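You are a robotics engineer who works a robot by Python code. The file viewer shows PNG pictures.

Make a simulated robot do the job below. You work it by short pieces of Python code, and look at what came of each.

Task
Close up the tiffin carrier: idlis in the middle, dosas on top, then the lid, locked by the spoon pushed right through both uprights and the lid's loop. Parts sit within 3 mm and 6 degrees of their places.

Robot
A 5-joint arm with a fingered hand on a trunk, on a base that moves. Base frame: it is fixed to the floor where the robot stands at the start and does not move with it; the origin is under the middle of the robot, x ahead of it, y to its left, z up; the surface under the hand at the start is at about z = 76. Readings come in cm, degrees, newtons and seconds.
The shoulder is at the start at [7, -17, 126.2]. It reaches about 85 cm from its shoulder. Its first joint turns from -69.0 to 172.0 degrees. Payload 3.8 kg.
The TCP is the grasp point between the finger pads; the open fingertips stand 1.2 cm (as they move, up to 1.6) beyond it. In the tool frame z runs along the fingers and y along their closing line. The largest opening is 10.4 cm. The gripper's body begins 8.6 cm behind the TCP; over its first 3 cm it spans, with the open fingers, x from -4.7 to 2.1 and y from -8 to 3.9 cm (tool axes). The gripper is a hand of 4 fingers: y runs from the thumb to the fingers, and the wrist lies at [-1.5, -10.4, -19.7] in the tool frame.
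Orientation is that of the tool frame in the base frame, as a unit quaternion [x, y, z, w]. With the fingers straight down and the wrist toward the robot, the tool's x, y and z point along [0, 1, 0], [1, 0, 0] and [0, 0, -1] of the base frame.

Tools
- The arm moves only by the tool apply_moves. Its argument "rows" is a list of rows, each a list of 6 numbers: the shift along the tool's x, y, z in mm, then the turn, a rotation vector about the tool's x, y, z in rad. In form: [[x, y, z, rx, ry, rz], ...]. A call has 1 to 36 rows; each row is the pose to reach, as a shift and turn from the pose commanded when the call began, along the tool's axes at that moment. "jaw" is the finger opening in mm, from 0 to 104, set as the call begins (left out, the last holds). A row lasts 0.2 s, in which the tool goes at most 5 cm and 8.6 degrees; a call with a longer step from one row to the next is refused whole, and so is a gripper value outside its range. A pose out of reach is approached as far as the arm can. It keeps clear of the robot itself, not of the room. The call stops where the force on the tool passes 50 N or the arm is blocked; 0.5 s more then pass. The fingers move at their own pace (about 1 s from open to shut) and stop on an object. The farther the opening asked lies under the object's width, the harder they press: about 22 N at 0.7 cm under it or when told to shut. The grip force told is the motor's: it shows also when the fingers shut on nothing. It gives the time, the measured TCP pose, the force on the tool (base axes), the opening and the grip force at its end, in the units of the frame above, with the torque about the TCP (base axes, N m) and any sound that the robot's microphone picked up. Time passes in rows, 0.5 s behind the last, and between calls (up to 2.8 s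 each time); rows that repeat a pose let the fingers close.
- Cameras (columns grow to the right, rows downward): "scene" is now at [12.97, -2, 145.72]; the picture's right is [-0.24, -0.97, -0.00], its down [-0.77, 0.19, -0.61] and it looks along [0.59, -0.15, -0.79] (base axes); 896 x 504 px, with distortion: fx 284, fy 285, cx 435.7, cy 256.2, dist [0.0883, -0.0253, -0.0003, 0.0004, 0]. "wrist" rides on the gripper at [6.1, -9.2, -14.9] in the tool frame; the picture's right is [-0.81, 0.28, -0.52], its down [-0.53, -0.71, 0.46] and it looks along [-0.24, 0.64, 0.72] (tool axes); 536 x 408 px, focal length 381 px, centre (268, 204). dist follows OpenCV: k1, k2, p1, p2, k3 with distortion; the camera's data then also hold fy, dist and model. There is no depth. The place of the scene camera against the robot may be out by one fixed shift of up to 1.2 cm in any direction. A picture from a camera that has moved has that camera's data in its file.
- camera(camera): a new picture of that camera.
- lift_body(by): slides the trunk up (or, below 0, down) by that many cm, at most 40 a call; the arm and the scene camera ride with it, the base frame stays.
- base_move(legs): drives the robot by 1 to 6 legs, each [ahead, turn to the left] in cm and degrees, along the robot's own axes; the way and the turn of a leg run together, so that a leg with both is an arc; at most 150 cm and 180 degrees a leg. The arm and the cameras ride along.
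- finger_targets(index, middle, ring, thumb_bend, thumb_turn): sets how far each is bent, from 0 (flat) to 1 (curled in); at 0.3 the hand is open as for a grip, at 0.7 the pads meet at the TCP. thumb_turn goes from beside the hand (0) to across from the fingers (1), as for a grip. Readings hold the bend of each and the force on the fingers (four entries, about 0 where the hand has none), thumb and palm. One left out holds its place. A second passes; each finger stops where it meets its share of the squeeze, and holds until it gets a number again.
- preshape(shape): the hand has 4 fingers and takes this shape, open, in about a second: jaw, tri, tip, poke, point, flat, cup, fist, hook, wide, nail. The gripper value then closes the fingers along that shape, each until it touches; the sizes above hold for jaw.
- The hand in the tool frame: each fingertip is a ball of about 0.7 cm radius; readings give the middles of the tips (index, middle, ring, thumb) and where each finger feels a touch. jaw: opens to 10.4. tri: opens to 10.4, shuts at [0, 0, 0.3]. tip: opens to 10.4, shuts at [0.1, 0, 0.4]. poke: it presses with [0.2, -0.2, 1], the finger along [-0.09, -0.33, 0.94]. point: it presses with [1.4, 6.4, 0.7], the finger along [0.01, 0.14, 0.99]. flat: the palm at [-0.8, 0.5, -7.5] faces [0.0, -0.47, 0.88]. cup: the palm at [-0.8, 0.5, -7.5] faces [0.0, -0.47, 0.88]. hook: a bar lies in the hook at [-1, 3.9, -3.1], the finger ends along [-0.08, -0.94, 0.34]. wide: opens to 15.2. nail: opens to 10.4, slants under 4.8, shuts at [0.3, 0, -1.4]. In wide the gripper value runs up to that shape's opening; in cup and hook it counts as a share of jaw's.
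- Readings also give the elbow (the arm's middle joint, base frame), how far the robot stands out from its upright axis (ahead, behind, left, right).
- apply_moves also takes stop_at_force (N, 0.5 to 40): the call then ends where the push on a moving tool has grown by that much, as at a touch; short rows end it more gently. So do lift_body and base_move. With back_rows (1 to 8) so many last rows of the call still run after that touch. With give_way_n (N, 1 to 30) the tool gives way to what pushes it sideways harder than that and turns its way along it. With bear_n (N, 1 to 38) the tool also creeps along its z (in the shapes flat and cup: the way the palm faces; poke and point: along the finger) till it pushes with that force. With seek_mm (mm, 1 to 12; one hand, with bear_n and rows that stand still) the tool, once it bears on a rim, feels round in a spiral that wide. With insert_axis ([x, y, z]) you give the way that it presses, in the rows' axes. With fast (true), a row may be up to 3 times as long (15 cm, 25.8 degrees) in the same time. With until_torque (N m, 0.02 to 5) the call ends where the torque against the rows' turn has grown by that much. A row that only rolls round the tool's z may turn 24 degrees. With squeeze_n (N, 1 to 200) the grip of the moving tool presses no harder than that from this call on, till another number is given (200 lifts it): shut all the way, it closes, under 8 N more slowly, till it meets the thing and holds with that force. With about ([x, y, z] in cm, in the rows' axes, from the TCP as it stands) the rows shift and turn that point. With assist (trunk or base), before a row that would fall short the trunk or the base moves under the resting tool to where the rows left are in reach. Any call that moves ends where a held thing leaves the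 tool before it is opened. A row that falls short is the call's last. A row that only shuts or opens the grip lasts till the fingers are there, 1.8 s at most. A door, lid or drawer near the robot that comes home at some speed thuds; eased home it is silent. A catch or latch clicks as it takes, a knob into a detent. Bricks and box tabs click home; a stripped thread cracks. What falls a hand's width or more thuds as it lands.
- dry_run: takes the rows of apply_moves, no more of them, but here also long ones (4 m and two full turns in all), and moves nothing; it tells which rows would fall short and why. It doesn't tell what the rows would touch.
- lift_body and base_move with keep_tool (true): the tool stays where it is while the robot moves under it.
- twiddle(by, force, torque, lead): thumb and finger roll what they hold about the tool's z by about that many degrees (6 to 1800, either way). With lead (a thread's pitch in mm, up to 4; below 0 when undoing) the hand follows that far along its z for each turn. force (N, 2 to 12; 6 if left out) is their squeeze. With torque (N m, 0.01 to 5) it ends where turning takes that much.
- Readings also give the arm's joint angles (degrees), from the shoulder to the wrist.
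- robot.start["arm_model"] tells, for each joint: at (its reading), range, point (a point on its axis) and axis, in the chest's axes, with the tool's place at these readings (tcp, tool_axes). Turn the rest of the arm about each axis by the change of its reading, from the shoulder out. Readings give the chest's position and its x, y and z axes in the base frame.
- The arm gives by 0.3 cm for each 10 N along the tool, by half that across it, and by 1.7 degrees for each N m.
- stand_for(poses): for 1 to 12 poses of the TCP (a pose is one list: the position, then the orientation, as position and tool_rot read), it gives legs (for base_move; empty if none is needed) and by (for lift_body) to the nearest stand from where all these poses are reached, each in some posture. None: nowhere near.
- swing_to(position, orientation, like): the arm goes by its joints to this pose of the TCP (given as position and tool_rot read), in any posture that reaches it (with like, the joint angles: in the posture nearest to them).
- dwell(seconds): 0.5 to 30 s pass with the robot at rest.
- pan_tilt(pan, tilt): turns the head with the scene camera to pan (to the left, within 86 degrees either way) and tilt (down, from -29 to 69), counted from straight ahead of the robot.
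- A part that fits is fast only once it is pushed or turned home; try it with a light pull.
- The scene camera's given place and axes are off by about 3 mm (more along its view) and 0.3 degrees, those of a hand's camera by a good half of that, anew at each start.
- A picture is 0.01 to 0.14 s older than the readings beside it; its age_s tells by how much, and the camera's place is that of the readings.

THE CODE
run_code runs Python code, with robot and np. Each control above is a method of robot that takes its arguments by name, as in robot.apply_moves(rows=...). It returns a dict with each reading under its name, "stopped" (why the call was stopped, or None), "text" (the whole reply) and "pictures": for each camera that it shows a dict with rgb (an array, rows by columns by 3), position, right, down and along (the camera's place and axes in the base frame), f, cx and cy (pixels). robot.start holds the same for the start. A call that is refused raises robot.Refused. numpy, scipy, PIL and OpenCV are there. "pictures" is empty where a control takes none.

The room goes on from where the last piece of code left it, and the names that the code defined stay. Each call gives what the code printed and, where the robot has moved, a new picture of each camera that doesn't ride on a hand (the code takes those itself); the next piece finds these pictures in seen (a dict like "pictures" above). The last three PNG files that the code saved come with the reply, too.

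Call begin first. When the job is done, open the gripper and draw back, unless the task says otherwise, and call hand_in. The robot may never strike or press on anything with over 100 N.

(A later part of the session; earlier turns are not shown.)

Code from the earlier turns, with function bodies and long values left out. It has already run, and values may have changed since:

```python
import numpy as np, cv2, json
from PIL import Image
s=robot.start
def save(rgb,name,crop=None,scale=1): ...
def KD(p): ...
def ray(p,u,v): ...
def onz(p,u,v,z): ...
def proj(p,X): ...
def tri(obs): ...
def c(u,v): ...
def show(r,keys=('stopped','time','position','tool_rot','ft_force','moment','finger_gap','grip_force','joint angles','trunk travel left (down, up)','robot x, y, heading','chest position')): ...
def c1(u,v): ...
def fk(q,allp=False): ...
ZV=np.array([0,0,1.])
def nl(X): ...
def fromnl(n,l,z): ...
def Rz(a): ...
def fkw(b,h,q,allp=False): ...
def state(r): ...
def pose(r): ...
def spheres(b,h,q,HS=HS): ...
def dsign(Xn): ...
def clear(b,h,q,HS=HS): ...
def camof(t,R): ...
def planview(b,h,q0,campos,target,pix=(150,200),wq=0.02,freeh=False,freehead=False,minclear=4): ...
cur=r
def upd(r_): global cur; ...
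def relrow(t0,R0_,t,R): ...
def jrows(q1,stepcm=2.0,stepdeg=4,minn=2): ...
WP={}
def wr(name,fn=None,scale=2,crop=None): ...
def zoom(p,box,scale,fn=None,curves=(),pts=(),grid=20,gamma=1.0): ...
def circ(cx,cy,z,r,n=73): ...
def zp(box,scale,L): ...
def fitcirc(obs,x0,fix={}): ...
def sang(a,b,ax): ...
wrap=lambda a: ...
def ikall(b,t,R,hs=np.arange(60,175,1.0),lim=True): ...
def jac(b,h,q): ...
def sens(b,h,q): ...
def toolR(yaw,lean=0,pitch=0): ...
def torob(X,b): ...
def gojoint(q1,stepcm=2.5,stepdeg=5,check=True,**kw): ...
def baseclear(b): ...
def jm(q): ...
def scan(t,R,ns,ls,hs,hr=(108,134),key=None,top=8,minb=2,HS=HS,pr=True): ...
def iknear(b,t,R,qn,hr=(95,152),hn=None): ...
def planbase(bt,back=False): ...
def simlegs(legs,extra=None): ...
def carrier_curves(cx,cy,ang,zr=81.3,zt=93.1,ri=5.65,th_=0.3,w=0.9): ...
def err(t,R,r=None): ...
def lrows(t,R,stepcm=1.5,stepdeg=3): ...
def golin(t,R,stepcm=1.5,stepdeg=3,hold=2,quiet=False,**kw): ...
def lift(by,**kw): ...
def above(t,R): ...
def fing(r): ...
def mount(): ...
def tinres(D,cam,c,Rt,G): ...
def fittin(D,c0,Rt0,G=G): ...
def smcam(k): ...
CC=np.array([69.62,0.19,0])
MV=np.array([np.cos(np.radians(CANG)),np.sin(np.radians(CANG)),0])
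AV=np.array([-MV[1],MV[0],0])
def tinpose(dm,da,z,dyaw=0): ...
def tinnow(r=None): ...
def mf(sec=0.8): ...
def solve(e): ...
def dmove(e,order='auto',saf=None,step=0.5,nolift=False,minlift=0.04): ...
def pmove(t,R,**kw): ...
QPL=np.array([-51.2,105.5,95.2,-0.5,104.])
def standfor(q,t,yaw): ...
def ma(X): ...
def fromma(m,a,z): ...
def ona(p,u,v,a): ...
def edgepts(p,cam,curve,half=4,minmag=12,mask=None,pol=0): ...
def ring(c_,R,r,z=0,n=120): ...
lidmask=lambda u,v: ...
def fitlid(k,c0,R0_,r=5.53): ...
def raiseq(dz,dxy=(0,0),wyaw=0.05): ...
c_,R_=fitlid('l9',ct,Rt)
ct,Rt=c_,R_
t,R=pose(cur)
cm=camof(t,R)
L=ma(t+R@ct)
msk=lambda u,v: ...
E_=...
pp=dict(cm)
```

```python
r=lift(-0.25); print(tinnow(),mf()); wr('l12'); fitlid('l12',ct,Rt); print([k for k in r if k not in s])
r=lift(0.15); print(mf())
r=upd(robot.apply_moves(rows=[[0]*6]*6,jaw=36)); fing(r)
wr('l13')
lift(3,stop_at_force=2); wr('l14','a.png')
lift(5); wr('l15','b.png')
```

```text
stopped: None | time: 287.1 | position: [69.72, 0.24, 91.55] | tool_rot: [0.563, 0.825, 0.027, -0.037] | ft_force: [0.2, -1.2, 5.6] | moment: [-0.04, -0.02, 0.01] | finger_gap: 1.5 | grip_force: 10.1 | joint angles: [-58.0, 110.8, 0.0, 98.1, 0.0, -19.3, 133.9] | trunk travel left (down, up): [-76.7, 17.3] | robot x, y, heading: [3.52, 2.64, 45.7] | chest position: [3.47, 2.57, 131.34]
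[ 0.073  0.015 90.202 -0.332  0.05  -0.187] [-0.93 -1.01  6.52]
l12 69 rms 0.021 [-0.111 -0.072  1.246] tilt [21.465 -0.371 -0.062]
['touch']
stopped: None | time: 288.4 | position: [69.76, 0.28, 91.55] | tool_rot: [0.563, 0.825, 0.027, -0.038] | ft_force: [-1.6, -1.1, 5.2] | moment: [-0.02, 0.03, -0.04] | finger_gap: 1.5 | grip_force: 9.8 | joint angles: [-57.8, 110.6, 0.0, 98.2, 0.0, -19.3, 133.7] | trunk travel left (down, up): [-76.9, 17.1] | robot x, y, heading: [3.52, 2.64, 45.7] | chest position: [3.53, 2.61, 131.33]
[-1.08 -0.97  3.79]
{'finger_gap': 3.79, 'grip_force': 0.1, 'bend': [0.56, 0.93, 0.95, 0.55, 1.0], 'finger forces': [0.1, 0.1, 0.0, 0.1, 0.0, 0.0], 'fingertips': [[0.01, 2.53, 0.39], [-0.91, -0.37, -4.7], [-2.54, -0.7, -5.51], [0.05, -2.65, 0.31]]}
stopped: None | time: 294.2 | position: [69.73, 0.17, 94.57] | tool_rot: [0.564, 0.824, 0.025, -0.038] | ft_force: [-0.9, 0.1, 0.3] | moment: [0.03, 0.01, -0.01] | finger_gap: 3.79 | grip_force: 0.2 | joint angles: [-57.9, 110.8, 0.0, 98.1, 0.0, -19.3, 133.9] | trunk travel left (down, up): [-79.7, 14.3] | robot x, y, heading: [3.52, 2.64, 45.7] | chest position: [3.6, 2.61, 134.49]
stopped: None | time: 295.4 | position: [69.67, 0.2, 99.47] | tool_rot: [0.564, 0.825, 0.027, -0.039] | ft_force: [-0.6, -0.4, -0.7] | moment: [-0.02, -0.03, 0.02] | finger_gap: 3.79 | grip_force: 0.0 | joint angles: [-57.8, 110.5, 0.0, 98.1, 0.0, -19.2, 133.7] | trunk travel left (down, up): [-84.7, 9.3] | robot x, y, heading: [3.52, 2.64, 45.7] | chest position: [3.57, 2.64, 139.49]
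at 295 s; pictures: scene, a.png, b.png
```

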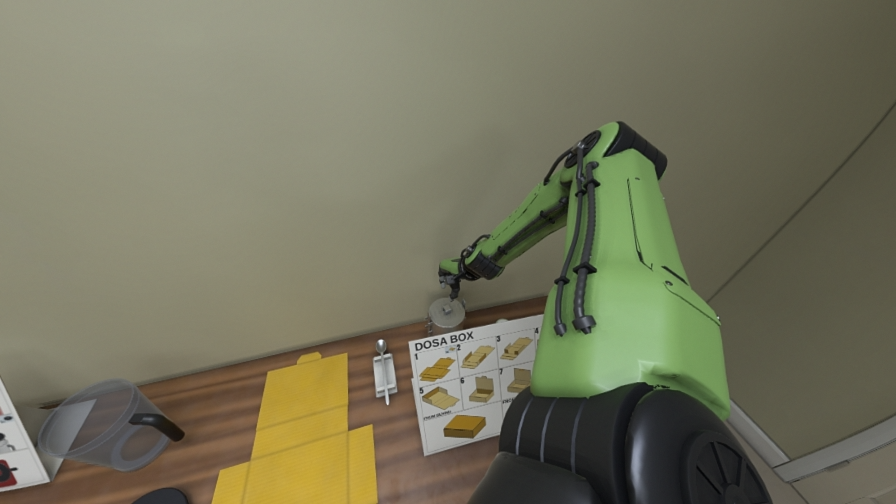

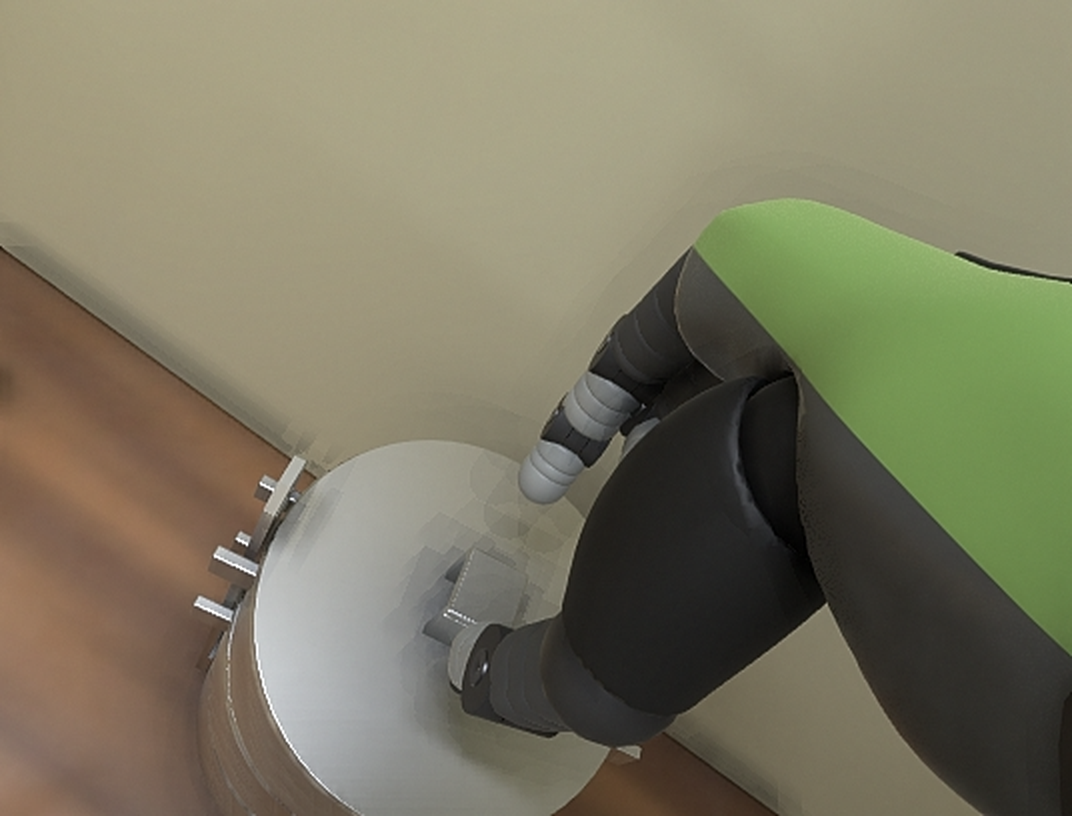

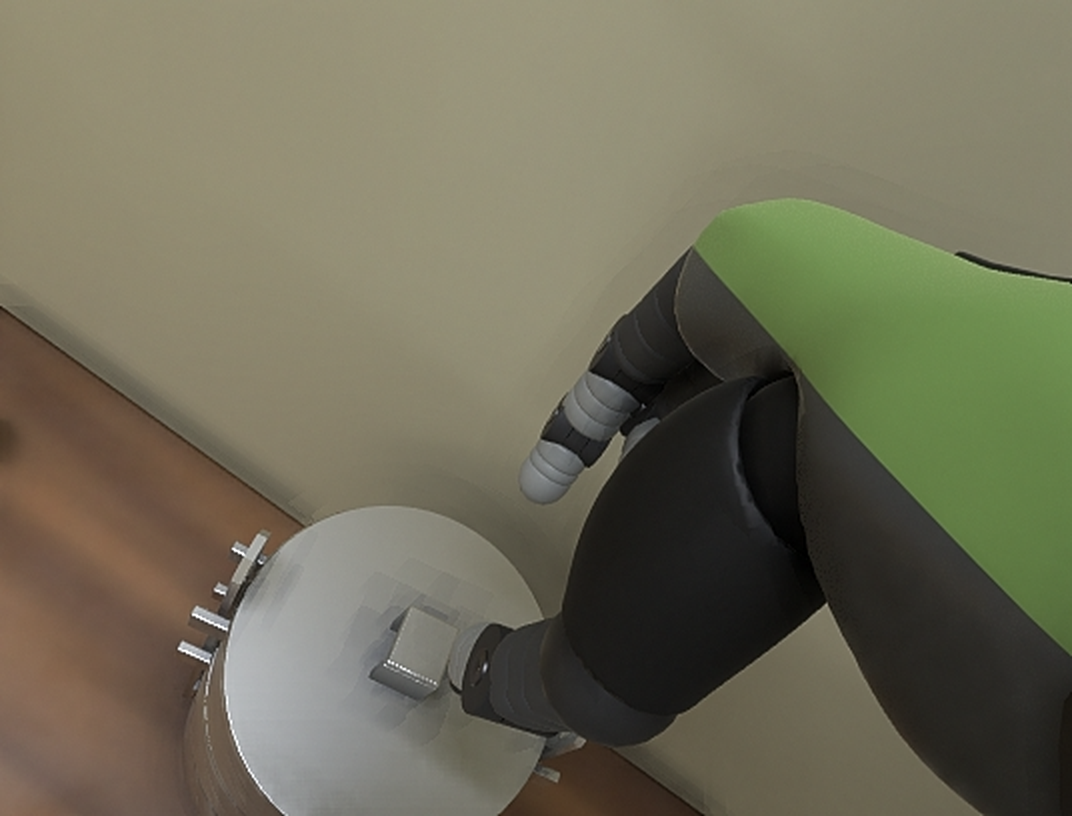

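```python
lift(8)
HS=np.array([[0.9,1.3,0.4,.8],[-0.9,1.3,.4,.8],[0.9,2.6,-3,1.1],[-1,2.6,-3,1.1],[0.6,3,-6.5,1.1],[-3,3,-6.5,1.1],[0,-1.3,.3,.8],[0,-3,-2,1.1],[0,-4.2,-7,1.9],[-1.3,1,-9.5,3],[-1,-4.5,-11,3.5],[-1.5,-7,-15,3.8],[-1.5,-10.4,-19.7,4.3],[6.2,-9.2,-14.9,2.3]])
WALL=77.0
res=[]
for lean,pitch in [(0,0),(4,0),(4,-4),(0,-4)]:
  R=toolR(21.8,lean,pitch);res=[]
  for bn in (-4,0,4,8):
    for bl in np.arange(-25,11,5):
      for hd in np.arange(25,85,5):
        b=np.r_[fromnl(bn,bl,0)[:2],hd]
        if baseclear(b)<3: continue
        S=[iknear(b,fromma(0,a,91.7),R,QPL,hr=(110,142)) for a in (-18,-13,-7.5)]
        if any(x is None for x in S): continue
        hs=np.array([x[0] for x in S]);jmm=min(jm(x[1]) for x in S);cl=[clear(b,*x,HS) for x in S]
        res.append((round(np.ptp(hs),2),bn,bl,hd,hs.round(1),round(jmm),S[1][1].round(0),round(min(c_['sign'] for c_ in cl),1),round(min(c_['wall'] for c_ in cl),1),round(baseclear(b),1)))
  res.sort(key=lambda x:x[0]-min(x[5],10)*.15);print(lean,pitch,len(res))
  for x in res[:5]: print('  ',*x)
```

```text
stopped: None | time: 296.9 | position: [69.57, 0.19, 107.48] | tool_rot: [0.564, 0.825, 0.027, -0.039] | ft_force: [0.5, 0.2, 0.0] | moment: [-0.03, 0.02, 0.0] | finger_gap: 3.79 | grip_force: 0.1 | joint angles: [-57.9, 110.7, 0.0, 98.2, 0.0, -19.4, 133.8] | trunk travel left (down, up): [-92.7, 1.3] | robot x, y, heading: [3.52, 2.64, 45.7] | chest position: [3.59, 2.6, 147.54]
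0 0 94
   0.26 8 0 30 [127.  127.1 126.8] 8 [-57. 125.  96. -12. 131.] 5.0 0.5 5.5
   0.83 4 0 60 [140.  140.8 140.4] 10 [-54.  77.  70.  -3. 108.] 5.0 0.5 6.2
   0.54 4 0 55 [137.6 138.1 137.6] 8 [-56.  85.  76.  -5. 113.] 5.0 0.5 7.1
   0.42 4 0 50 [135.1 135.5 135.1] 7 [-58.  94.  80.  -7. 117.] 5.0 0.5 7.1
   0.2 8 0 25 [123.5 123.7 123.6] 5 [-55. 134.  97.  -9. 137.] 5.0 0.5 5.5
4 0 128
   0.21 4 -5 35 [125.7 125.8 125.6] 8 [-56. 125.  91.  -7. 138.] 5.4 0.4 11.7
   0.6 4 0 35 [125.9 126.5 126.4] 10 [-56. 118.  86.  -1. 131.] 5.4 0.4 7.1
   0.65 8 0 30 [126.  126.  125.3] 12 [-54. 122.  95.  -7. 131.] 5.4 0.4 5.5
   0.54 4 0 40 [129.1 129.6 129.4] 9 [-56. 109.  84.  -2. 127.] 5.4 0.4 7.1
   0.54 4 0 45 [132.  132.5 132.2] 9 [-56. 100.  82.  -2. 122.] 5.4 0.4 7.1
4 -4 134
   0.34 0 -5 40 [124.8 125.1 125.1] 10 [-54. 118.  86.  -6. 134.] 4.1 0.8 13.4
   0.34 0 -5 45 [128.1 128.3 127.9] 10 [-54. 108.  84.  -7. 129.] 4.1 0.8 13.4
   0.38 4 0 30 [121.3 121.7 121.4] 15 [-51. 124.  91.  -4. 133.] 4.1 0.8 7.1
   0.45 4 0 35 [125.3 125.5 125.1] 13 [-52. 114.  89.  -6. 127.] 4.1 0.8 7.1
   0.26 0 -10 40 [124.4 124.5 124.6] 8 [-56. 125.  90. -11. 142.] 4.1 0.8 15.6
0 -4 112
   0.25 4 0 35 [126.1 126.4 126.2] 10 [-54. 117.  91. -10. 127.] 3.8 0.9 7.1
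   0.04 4 -5 35 [125.7 125.7 125.8] 8 [-56. 125.  96. -16. 135.] 3.8 0.9 11.7
   0.5 4 0 30 [122.6 123.  123.1] 12 [-53. 126.  92.  -8. 133.] 3.8 0.9 7.1
   0.51 4 0 40 [129.4 129.5 129. ] 10 [-54. 107.  89. -11. 121.] 3.8 0.9 7.1
   0.76 0 0 50 [131.7 132.4 132.3] 10 [-54.  95.  76.  -4. 118.] 3.8 0.9 9.1
at 297 s; pictures: scene
```

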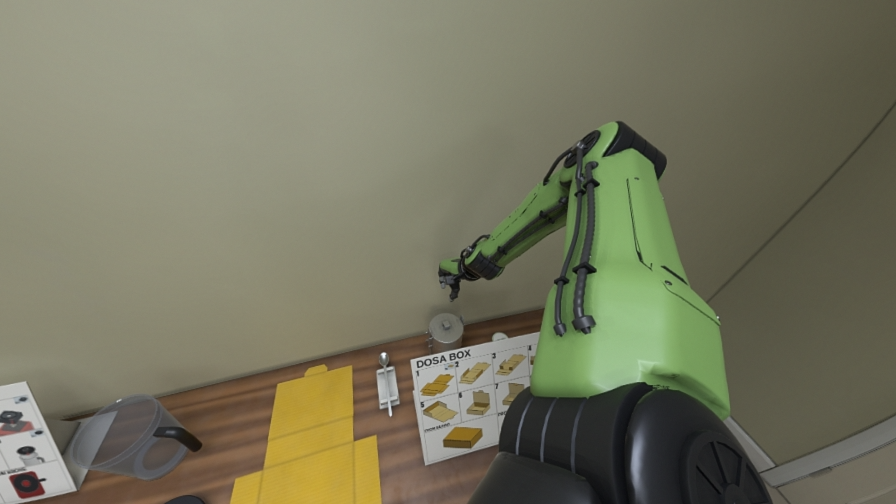

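```python
def dcar(S):
    M=ma(S[:,:3]);rad=np.hypot(M[:,0],M[:,1])
    d1=np.hypot(np.maximum(0,rad-6.7),np.maximum(0,M[:,2]-90.5))
    d2=np.sqrt(np.maximum(0,np.abs(M[:,0])-.9)**2+np.maximum(0,np.abs(np.abs(M[:,1])-5.85)-.15)**2+np.maximum(0,M[:,2]-93)**2)
    return (np.minimum(d1,d2)-S[:,3]).min()
b,h,q=state(cur)
for lean,pitch in [(0,0),(3,0),(3,-3)]:
  for hd in (60,65,70,75,80):
    b2=np.r_[b[:2],hd];x=iknear(b2,fromnl(62.4,8.3,79.1),toolR(101,lean,pitch),[-52,100,89,17,80])
    if x: print(lean,pitch,hd,round(x[0],1),x[1].round(0),{k:round(float(v),1) for k,v in clear(b2,*x,HS).items()},round(dcar(spheres(b2,*x,HS)),1),round(baseclear(b2),1),sens(b2,*x)[0].round(1))
```

```text
0 0 60 115.8 [-51. 111.  97.  18.  78.] {'sign': 2.7, 'wall': 8.6, 'table': 1.9} 3.5 5.4 [-0.4 -0.9  1.  -0.1 -0.2 -0.1]
0 0 65 119.7 [-54. 103.  94.  17.  73.] {'sign': 2.9, 'wall': 8.6, 'table': 1.9} 3.5 4.9 [-0.4 -0.8  1.  -0.1 -0.2 -0.1]
0 0 70 123.0 [-56.  95.  90.  18.  69.] {'sign': 2.9, 'wall': 8.6, 'table': 1.9} 3.5 3.7 [-0.4 -0.6  1.  -0.  -0.2 -0.1]
0 0 75 125.8 [-57.  87.  86.  19.  66.] {'sign': 2.9, 'wall': 8.6, 'table': 1.9} 3.5 2.6 [-0.4 -0.6  1.   0.  -0.2 -0.1]
0 0 80 128.4 [-57.  80.  81.  21.  63.] {'sign': 2.7, 'wall': 8.5, 'table': 1.9} 3.5 1.6 [-0.4 -0.5  1.   0.1 -0.2 -0.1]
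3 0 60 115.1 [-51. 112.  95.  22.  81.] {'sign': 3.2, 'wall': 7.5, 'table': 1.9} 3.2 5.4 [-0.5 -0.9  1.  -0.1 -0.3 -0.1]
3 0 65 119.1 [-54. 104.  92.  22.  76.] {'sign': 3.6, 'wall': 7.5, 'table': 1.9} 3.2 4.9 [-0.4 -0.8  1.  -0.1 -0.2 -0.1]
3 0 70 122.4 [-56.  96.  88.  22.  72.] {'sign': 3.6, 'wall': 7.5, 'table': 1.9} 3.2 3.7 [-0.4 -0.6  1.  -0.  -0.2 -0.1]
3 0 75 125.2 [-57.  89.  84.  23.  69.] {'sign': 3.6, 'wall': 7.5, 'table': 1.9} 3.2 2.6 [-0.4 -0.5  1.   0.  -0.2 -0.1]
3 0 80 127.7 [-58.  81.  80.  25.  66.] {'sign': 3.5, 'wall': 7.5, 'table': 1.9} 3.2 1.6 [-0.4 -0.5  1.   0.1 -0.2 -0.1]
3 -3 60 114.7 [-49. 109.  95.  23.  79.] {'sign': 2.5, 'wall': 7.5, 'table': 1.9} 2.1 5.4 [-0.5 -1.   1.  -0.1 -0.3 -0.1]
3 -3 65 118.9 [-52. 101.  92.  23.  74.] {'sign': 2.8, 'wall': 7.5, 'table': 1.9} 2.1 4.9 [-0.5 -0.8  1.  -0.  -0.2 -0.1]
3 -3 70 122.3 [-54.  93.  88.  24.  70.] {'sign': 3.0, 'wall': 7.5, 'table': 1.9} 2.1 3.7 [-0.4 -0.6  1.  -0.  -0.2 -0.1]
3 -3 75 125.2 [-55.  85.  83.  25.  66.] {'sign': 3.0, 'wall': 7.5, 'table': 1.9} 2.1 2.6 [-0.4 -0.6  1.   0.  -0.2 -0.1]
3 -3 80 127.8 [-56.  78.  78.  28.  63.] {'sign': 2.9, 'wall': 7.5, 'table': 1.9} 2.1 1.6 [-0.4 -0.5  1.   0.1 -0.2 -0.2]
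at 297 s; pictures: none, as the robot has not moved
```

```python
r=upd(robot.preshape(shape='jaw')) if False else cur
b,h,q=state(cur);b2=np.r_[b[:2],66]
h2,q2=iknear(b2,fromnl(62.4,8.3,79.1),toolR(101,3,0),[-52,100,89,17,80]);print(h2,q2,jrows(q2)[1])
gojoint(q2,stepcm=2,stepdeg=4)
print(simlegs([[0,66-b[2]]]))
r=upd(robot.base_move(legs=[[0,66-b[2]]]));show(r)
r=upd(robot.preshape(shape='tri'))
r=upd(robot.apply_moves(rows=[[0]*6]*6,jaw=35,squeeze_n=200)); fing(r)
robot.pan_tilt(pan=-48,tilt=45)
wr('s0','a.png')
lift(-19); print(clear(*state(cur),HS)); wr('s1','b.png')
```

```text
119.82354395387458 [-54.5   102.103  91.281  21.568  75.256] {'sign': np.float64(5.7), 'wall': np.float64(0.9), 'table': np.float64(28.8)}
Traceback (most recent call last):
  File "code69", line 5, in <module>
    gojoint(q2,stepcm=2,stepdeg=4)
    ~~~~~~~^^^^^^^^^^^^^^^^^^^^^^^
  File "code18", line 7, in gojoint
    assert cl['sign']>1.5 and cl['wall']>1 and cl['table']>0,cl
           ^^^^^^^^^^^^^^^^^^^^^^^^^^^^^^^^^^^^^^^^^^^^^^^^^
AssertionError: {'sign': np.float64(5.7), 'wall': np.float64(0.9), 'table': np.float64(28.8)}
at 297 s; pictures: none, as the robot has not moved
```

```python
qm=(q+q2)/2+np.array([0,0,10,-8,0])
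for qa,qb in ((q,qm),(qm,q2)):
    print([{k:round(float(v),1) for k,v in clear(b,h,qa+(qb-qa)*f,HS).items()} for f in (0.25,.5,.75,1)])
gojoint(qm,stepcm=2,stepdeg=4); gojoint(q2,stepcm=2,stepdeg=4)
m=simlegs([[0,66-b[2]]])[1];print(m); assert m['wall']>2 and m['sign']>2
r=upd(robot.base_move(legs=[[0,66-b[2]]]));show(r)
r=upd(robot.preshape(shape='tri'))
r=upd(robot.apply_moves(rows=[[0]*6]*6,jaw=35,squeeze_n=200)); fing(r)
robot.pan_tilt(pan=-48,tilt=45)
wr('s0','a.png')
lift(-19); print(clear(*state(cur),HS)); wr('s1','b.png')
```

```text
[{'sign': 10.8, 'wall': 5.4, 'table': 29.6}, {'sign': 9.0, 'wall': 7.2, 'table': 29.1}, {'sign': 7.3, 'wall': 9.0, 'table': 28.8}, {'sign': 5.5, 'wall': 10.9, 'table': 28.6}]
[{'sign': 5.8, 'wall': 10.7, 'table': 28.7}, {'sign': 6.2, 'wall': 10.5, 'table': 28.8}, {'sign': 6.7, 'wall': 10.6, 'table': 29.1}, {'sign': 7.2, 'wall': 10.7, 'table': 29.6}]
stopped: None | time: 299.0 | position: [60.6, 2.27, 105.94] | tool_rot: [0.328, 0.943, -0.022, -0.056] | ft_force: [0.1, -0.1, 0.0] | moment: [0.01, -0.02, 0.01] | finger_gap: 3.79 | grip_force: 0.0 | joint angles: [-55.8, 105.7, 0.0, 104.9, 0.0, -7.0, 103.8] | trunk travel left (down, up): [-92.7, 1.3] | robot x, y, heading: [3.52, 2.64, 45.7] | chest position: [3.57, 2.6, 147.54]
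stopped: None | time: 300.9 | position: [62.27, -0.72, 106.76] | tool_rot: [0.082, 0.996, 0.003, -0.028] | ft_force: [-0.1, -0.1, 0.6] | moment: [-0.04, 0.04, -0.06] | finger_gap: 3.79 | grip_force: 0.2 | joint angles: [-54.5, 102.2, 0.0, 91.3, 0.0, 21.6, 75.4] | trunk travel left (down, up): [-92.7, 1.3] | robot x, y, heading: [3.52, 2.64, 45.7] | chest position: [3.59, 2.56, 147.54]
{'sign': 7.4, 'wall': 7.5, 'table': 29.6, 'base': 4.7}
stopped: None | time: 302.6 | position: [59.78, 19.74, 106.72] | tool_rot: [-0.096, 0.995, -0.005, -0.026] | ft_force: [-0.2, -0.1, 0.7] | moment: [0.02, 0.0, 0.03] | finger_gap: 3.79 | grip_force: 0.1 | joint angles: [-54.6, 102.3, 0.0, 91.3, 0.0, 21.4, 75.6] | trunk travel left (down, up): [-92.7, 1.3] | robot x, y, heading: [3.49, 2.46, 66.3] | chest position: [3.57, 2.57, 147.49]
{'finger_gap': 3.31, 'grip_force': 0.0, 'bend': [0.57, 0.57, 0.95, 0.58, 1.0], 'finger forces': [0.1, 0.1, 0.0, 0.1, 0.0, 0.1], 'fingertips': [[0.89, 2.4, 0.4], [-0.93, 2.48, 0.37], [-2.54, -0.7, -5.51], [0.0, -2.6, 0.27]]}
stopped: None | time: 309.7 | position: [59.96, 19.99, 87.71] | tool_rot: [-0.096, 0.995, -0.004, -0.028] | ft_force: [0.7, -0.1, -0.1] | moment: [0.01, -0.04, -0.01] | finger_gap: 3.31 | grip_force: 0.1 | joint angles: [-54.5, 102.4, 0.0, 91.2, 0.0, 21.7, 75.8] | trunk travel left (down, up): [-73.7, 20.3] | robot x, y, heading: [3.49, 2.46, 66.2] | chest position: [3.64, 2.58, 128.4]
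{'sign': np.float64(1.2918244021051284), 'wall': np.float64(7.376174820936399), 'table': np.float64(10.53722333090715)}
at 310 s; pictures: scene, a.png, b.png
```

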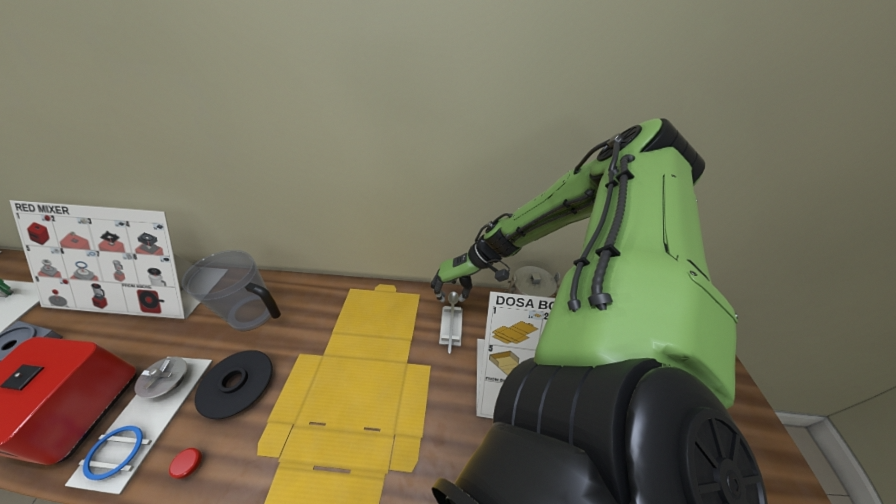

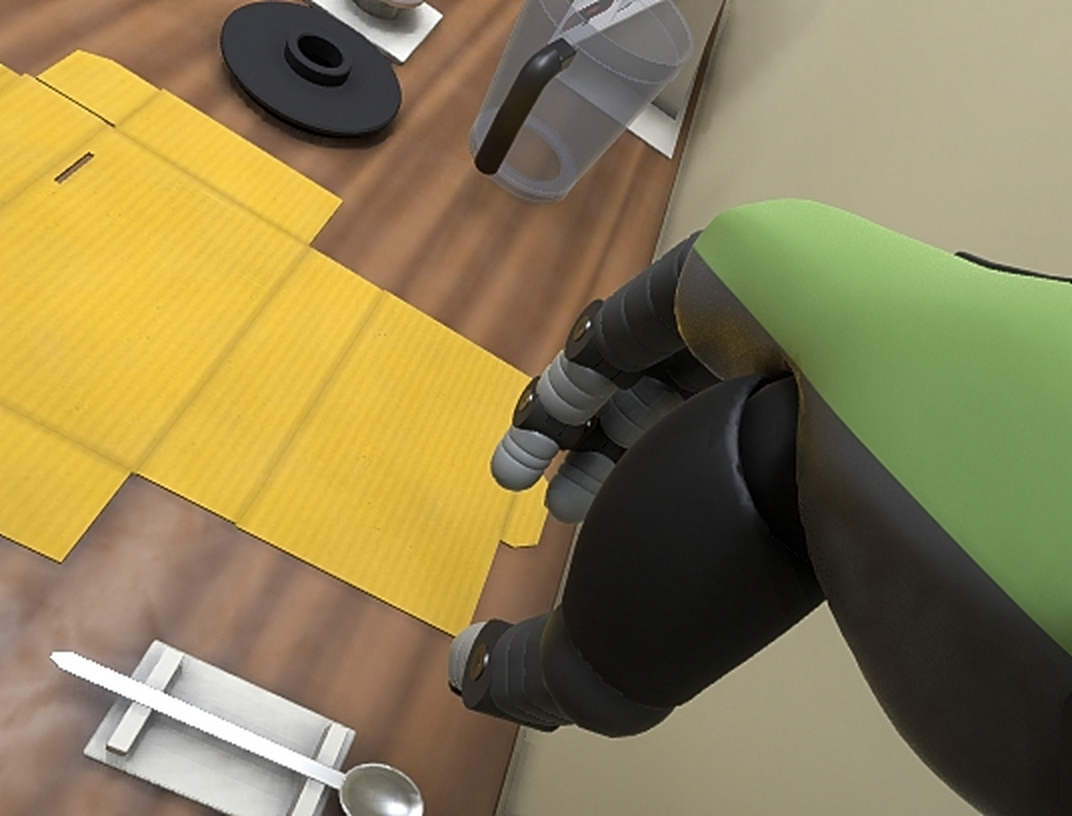

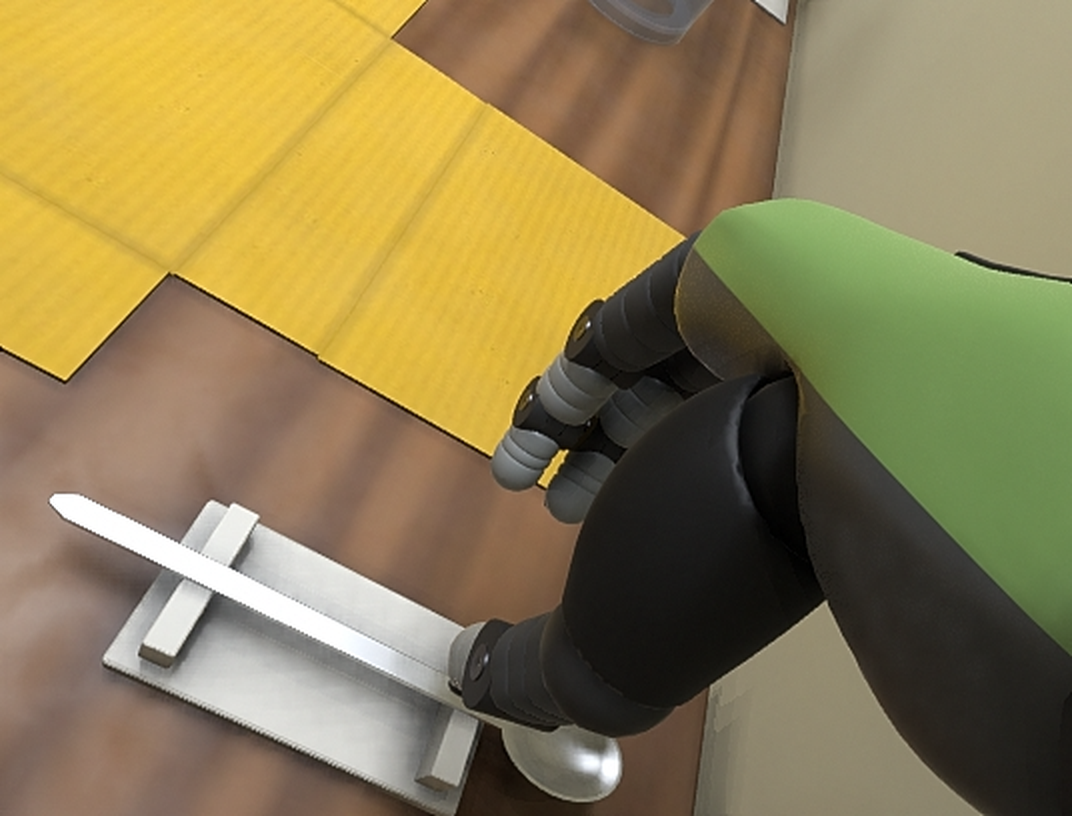

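```python
zoom(WP['s1'],(15,235,135,340),9,'a.png',gamma=1.2)
zoom(WP['s0'],(15,310,225,408),6,'b.png',gamma=1.2)
zoom(WP['q7'],(90,20,215,110),9,'c.png',gamma=1.0)
```

```text
at 310 s; pictures: a.png, b.png, c.png
```

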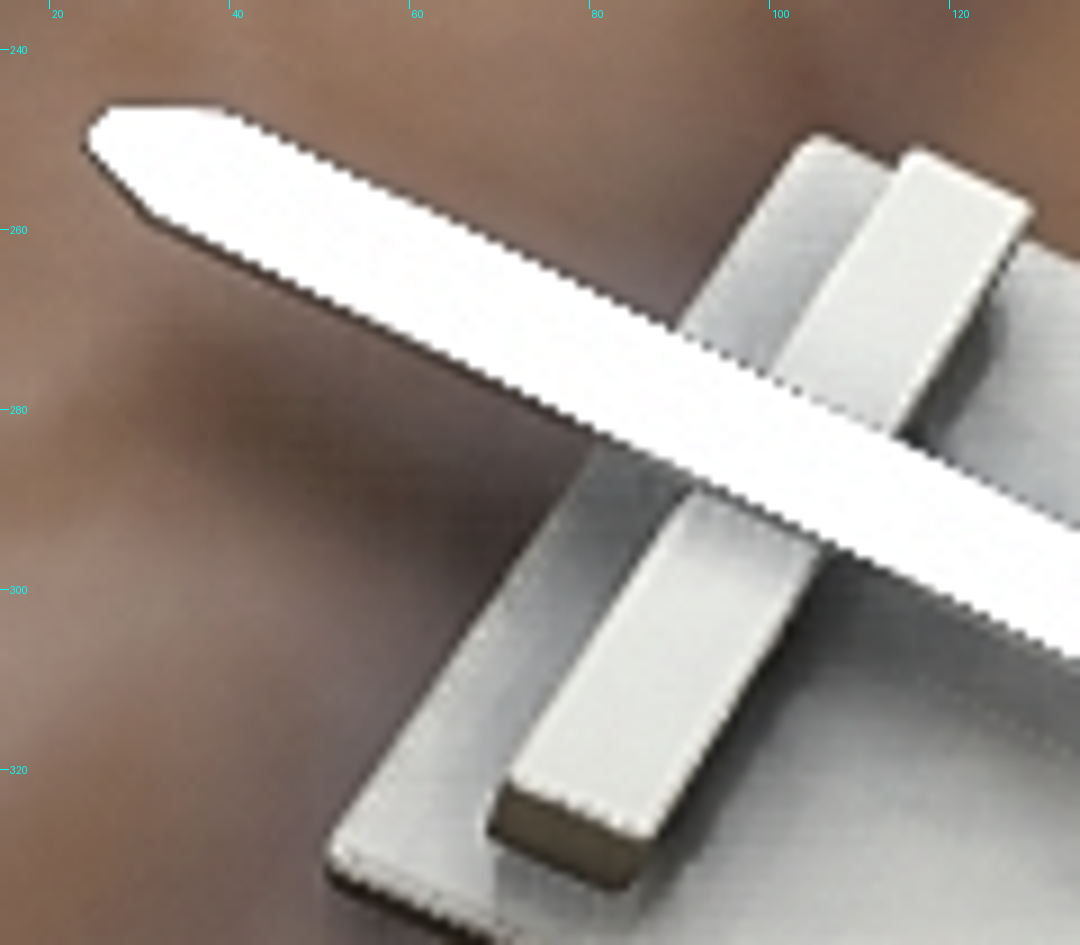

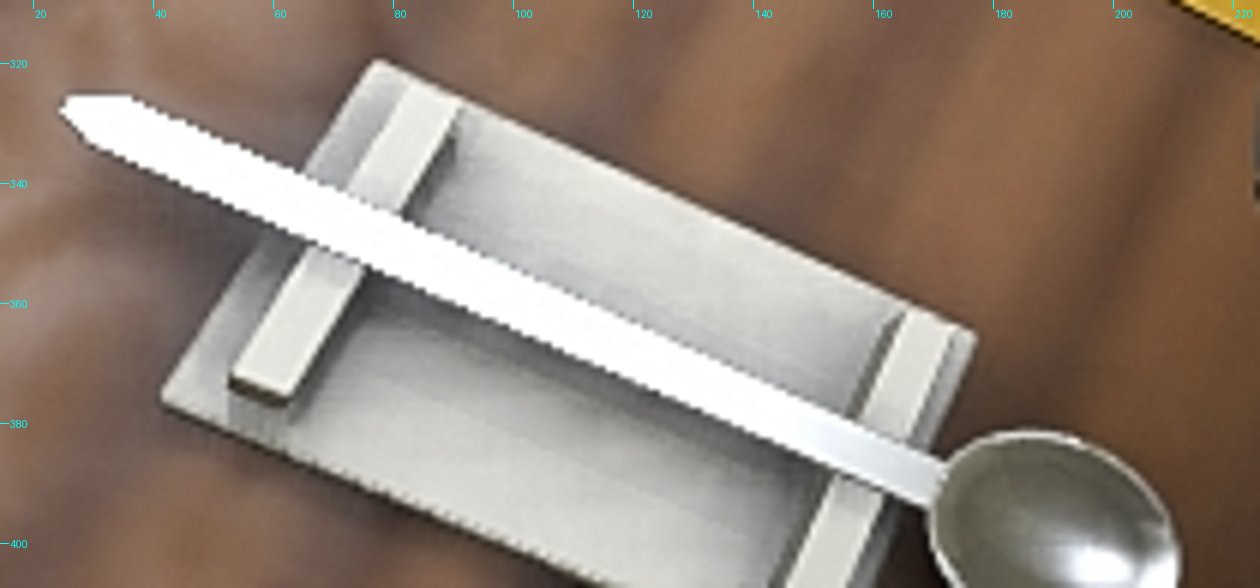

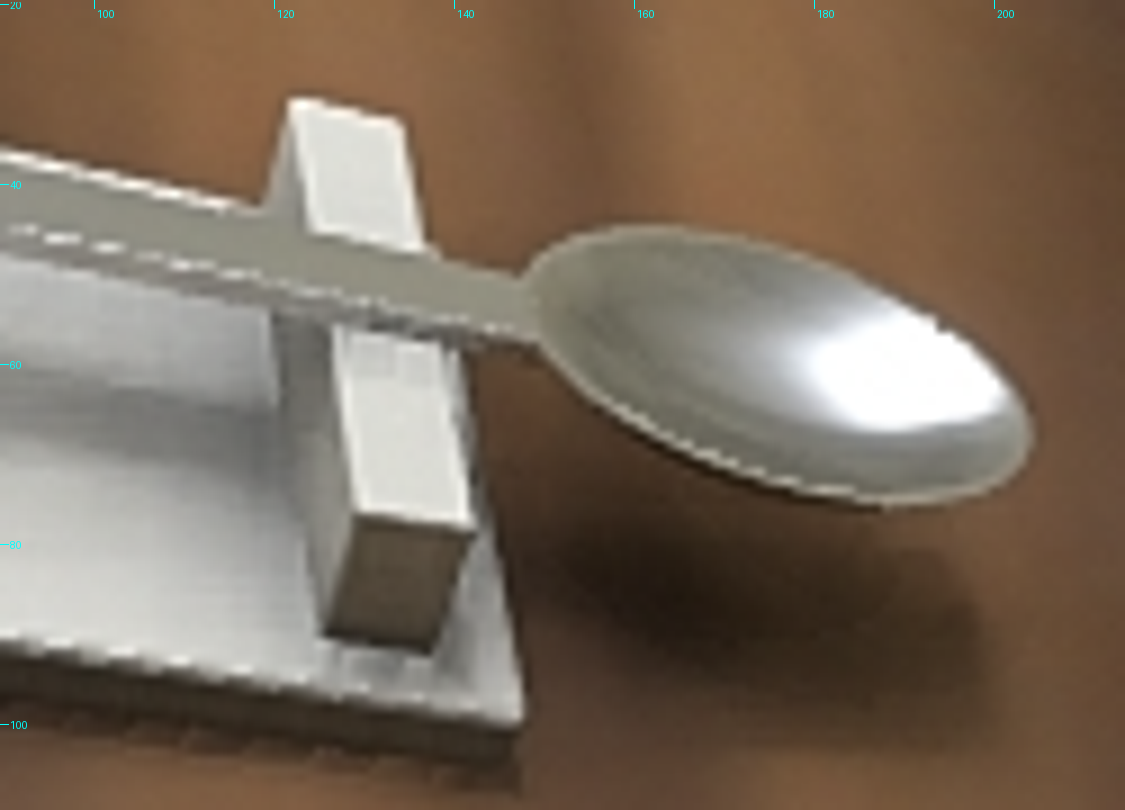

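```python
Z1=lambda *a:zp((15,235),9,[a])[0];Z0=lambda *a:zp((15,310),6,[a])[0];Z7=lambda *a:zp((90,20),9,[a])[0];Z3=lambda *a:zp((0,30),8,[a])[0]
def T(n,*obs):
    X,e=tri([(smcam(k),*uv) for k,uv in obs]);print(n,nl(X),np.round(e,2));return X
tip=T('tip',('s1',Z1(96,122)),('s0',Z0(64,105)),('d0',(486/2,477/2)))
T('tip2',('s1',Z1(96,122)),('s0',Z0(64,105)))
T('blockA top near-right',('s1',Z1(508,780)),('s0',Z0(233,375)),('q2',(24/2,296/2)))
T('blockA top far-right',('s1',Z1(653,841)),('s0',Z0(291,396)),('q2',(46/2,297/2)))
T('blockB top near-left',('q7',Z7(290,97)),('s0',Z0(907,310)),('v3',Z3(88,120)))
T('blockB top far-left',('q7',Z7(403,122)),('s0',Z0(955,327)),('v3',Z3(170,128)))
T('blockB top near-right',('q7',Z7(356,513)),('s1',(432/2,774/2)),('v3',Z3(158,460)))
neck=T('neck',('q7',Z7(528,297)),('s0',Z0(938,481)),('v3',Z3(265,290)))
for z in (78.7,78.9):
    print(z,'edges s1',[nl(onz(smcam('s1'),*Z1(*a),z)) for a in [(110,107),(86,137),(225,110),(152,213),(600,290),(560,410),(1075,527),(1075,657)]])
    print(z,'edges q7',[nl(onz(smcam('q7'),*Z7(*a),z)) for a in [(100,170),(100,247),(100,272),(470,264),(470,320),(470,337),(1033,432)]])
```

```text
tip [51.106  7.924 78.769] [0.09 0.15 0.15]
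tip2 [51.033  7.939 78.437] [0.09 0.09]
blockA top near-right [55.537  5.464 78.496] [0.06 0.1  0.04]
blockA top far-right [56.42   5.528 78.446] [0.13 0.06 0.07]
blockB top near-left [64.665 10.603 78.702] [0.07 0.11 0.17]
blockB top far-left [65.636 10.691 78.678] [0.07 0.12 0.17]
blockB top near-right [64.864  5.716 78.616] [0.1  0.17 0.17]
neck [66.366  8.237 79.087] [0.06 0.1  0.14]
78.7 edges s1 [array([51.178,  8.026, 78.7  ]), array([51.189,  7.787, 78.7  ]), array([51.734,  8.346, 78.7  ]), array([51.801,  7.545, 78.7  ]), array([54.325,  8.411, 78.7  ]), array([54.568,  7.586, 78.7  ]), array([57.829,  8.441, 78.7  ]), array([58.269,  7.65 , 78.7  ])]
78.7 edges q7 [array([63.016,  8.947, 78.7  ]), array([62.957,  8.007, 78.7  ]), array([62.939,  7.707, 78.7  ]), array([66.035,  8.882, 78.7  ]), array([65.955,  8.158, 78.7  ]), array([65.931,  7.941, 78.7  ]), array([71.279,  8.413, 78.7  ])]
78.9 edges s1 [array([51.228,  7.955, 78.9  ]), array([51.239,  7.718, 78.9  ]), array([51.779,  8.272, 78.9  ]), array([51.846,  7.478, 78.9  ]), array([54.349,  8.336, 78.9  ]), array([54.59 ,  7.518, 78.9  ]), array([57.824,  8.366, 78.9  ]), array([58.261,  7.582, 78.9  ])]
78.9 edges q7 [array([62.969,  8.695, 78.9  ]), array([62.911,  7.764, 78.9  ]), array([62.893,  7.468, 78.9  ]), array([65.959,  8.631, 78.9  ]), array([65.88 ,  7.914, 78.9  ]), array([65.856,  7.699, 78.9  ]), array([71.152,  8.166, 78.9  ])]
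at 310 s; pictures: none, as the robot has not moved
```

```python
STIP=fromnl(51.15,7.85,78.7); SD=np.array([np.cos(np.radians(12.2)),np.sin(np.radians(12.2)),0])
Rg=toolR(102.2,3,0); tg=STIP+11.3*SD-0.34*Rg[:,2]
print(nl(tg))
pmove(tg+[0,0,4],Rg); print(err(tg+[0,0,4],Rg),clear(*state(cur),HS))
r=upd(robot.apply_moves(rows=[[0]*6]*4,jaw=26))
lift(-2,stop_at_force=3); print(err(tg,Rg)); wr('s2')
def spooncurves(tip,d,up=ZV,w=0.41):
    sv=np.cross(up,d)
    return [np.array([tip+s_*d+k*sv+0.15*up for s_,k in[(15.25,w),(0.65,w),(0,.12),(0,-.12),(0.65,-w),(15.25,-w)]])]
zoom(WP['s2'],(0,120,400,408),3,'a.png',curves=spooncurves(STIP,SD),gamma=1.2)
```

```text
[62.464  8.146 79.04 ]
[ 0.195  0.102 -0.13  -0.119  0.336  0.255] {'sign': np.float64(2.7165847087982087), 'wall': np.float64(7.637972312456142), 'table': np.float64(5.891647538808027)}
stopped: None | time: 314.7 | position: [59.85, 19.47, 81.0] | tool_rot: [-0.105, 0.994, -0.003, -0.024] | ft_force: [-1.2, 0.4, -0.7] | moment: [0.02, 0.0, -0.01] | finger_gap: 2.45 | grip_force: 0.1 | joint angles: [-54.8, 101.8, 0.0, 91.1, 0.0, 22.0, 73.9] | trunk travel left (down, up): [-67.3, 26.7] | robot x, y, heading: [3.49, 2.46, 66.2] | chest position: [3.59, 2.57, 122.07]
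[ 0.015  0.132 -1.96   0.004  0.234  0.139]
at 315 s; pictures: scene, a.png
```

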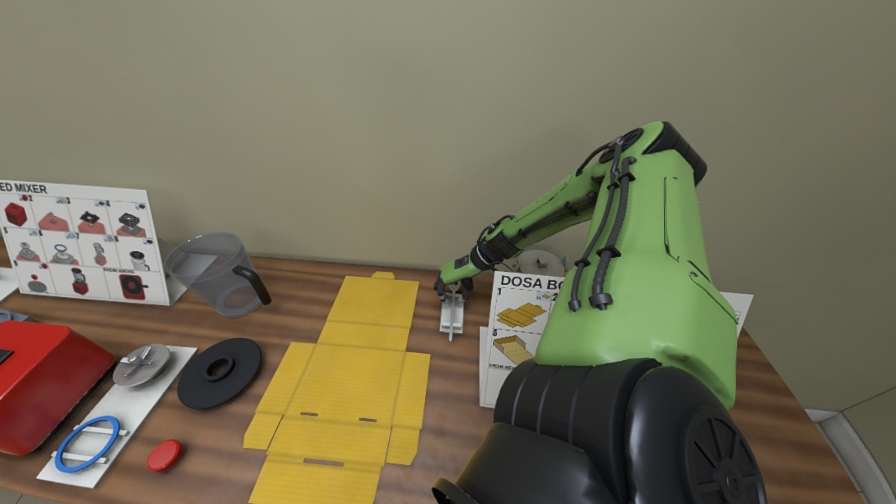

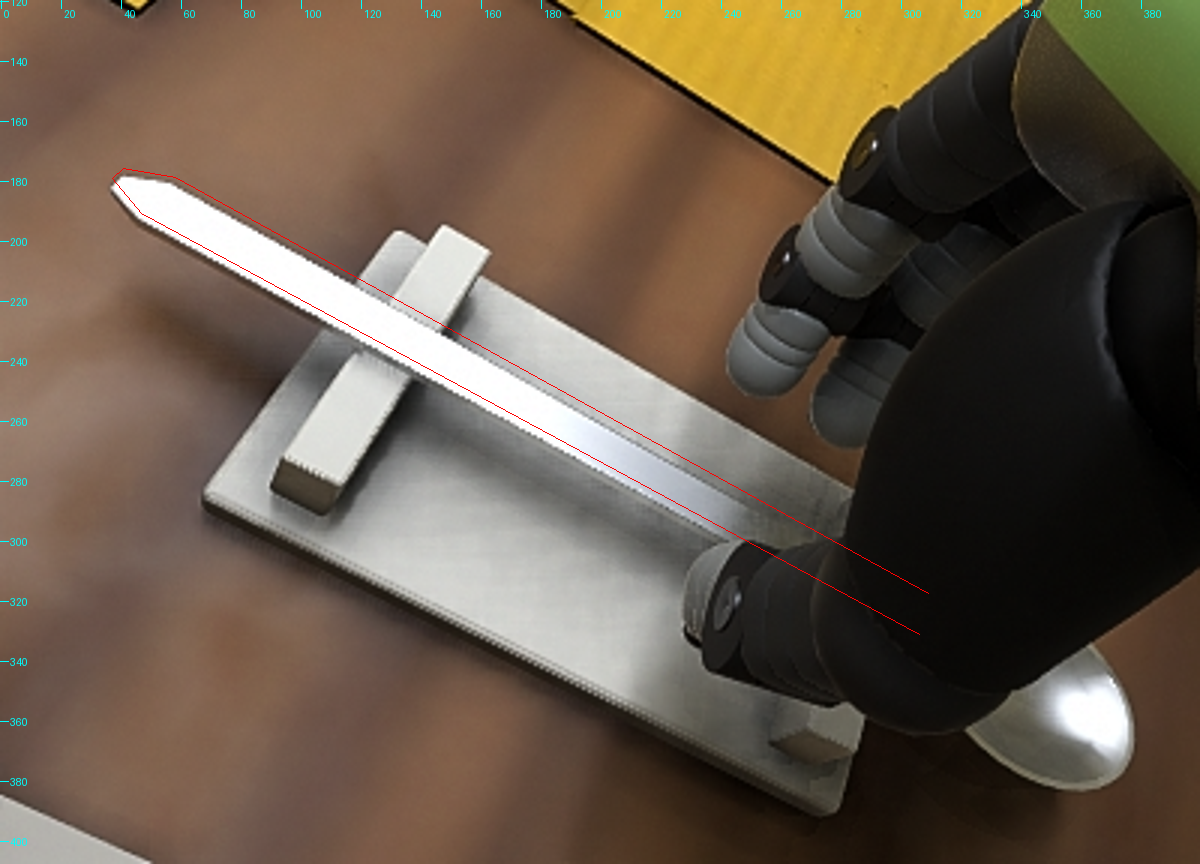

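```python
lift(-1.98,stop_at_force=3); print(err(tg,Rg)); wr('s3')
r=upd(robot.apply_moves(rows=[[0]*6]*10,jaw=0,squeeze_n=4)); show(r); fing(r)
wr('s4')
a=np.vstack([np.array(zoom(WP[k],(20,130,400,350),3)) for k in('s3','s4')]); Image.fromarray(a).save('a.png')
```

```text
stopped: None | time: 316.5 | position: [59.81, 19.58, 79.06] | tool_rot: [-0.105, 0.994, -0.003, -0.024] | ft_force: [0.3, -0.2, -0.5] | moment: [0.01, 0.01, 0.03] | finger_gap: 2.45 | grip_force: 0.1 | joint angles: [-54.8, 101.7, 0.0, 91.1, 0.0, 22.0, 73.9] | trunk travel left (down, up): [-65.3, 28.7] | robot x, y, heading: [3.49, 2.46, 66.2] | chest position: [3.58, 2.48, 120.05]
[ 0.055  0.022 -0.02   0.004  0.234  0.139]
stopped: None | time: 319.5 | position: [59.81, 19.58, 79.08] | tool_rot: [-0.105, 0.994, -0.003, -0.024] | ft_force: [0.4, 0.7, -0.1] | moment: [0.04, 0.06, 0.0] | finger_gap: 0.28 | grip_force: 3.7 | joint angles: [-54.8, 101.7, 0.0, 91.1, 0.0, 21.9, 73.9] | trunk travel left (down, up): [-65.3, 28.7] | robot x, y, heading: [3.49, 2.46, 66.2] | chest position: [3.57, 2.48, 120.07]
{'finger_gap': 0.28, 'grip_force': 3.7, 'bend': [0.69, 0.69, 1.0, 0.67, 1.0], 'finger forces': [2.3, 2.5, 0.0, 0.0, 4.6, 0.0], 'fingertips': [[0.89, 0.68, 0.41], [-0.83, 0.67, 0.41], [-2.54, -0.56, -6.14], [0.05, -1.23, 0.35]], 'touch': [[0.91, 0.29, 0.37], [-0.86, 0.18, 0.36], None, [0.09, -0.59, 0.48]]}
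at 320 s; pictures: scene, a.png
```

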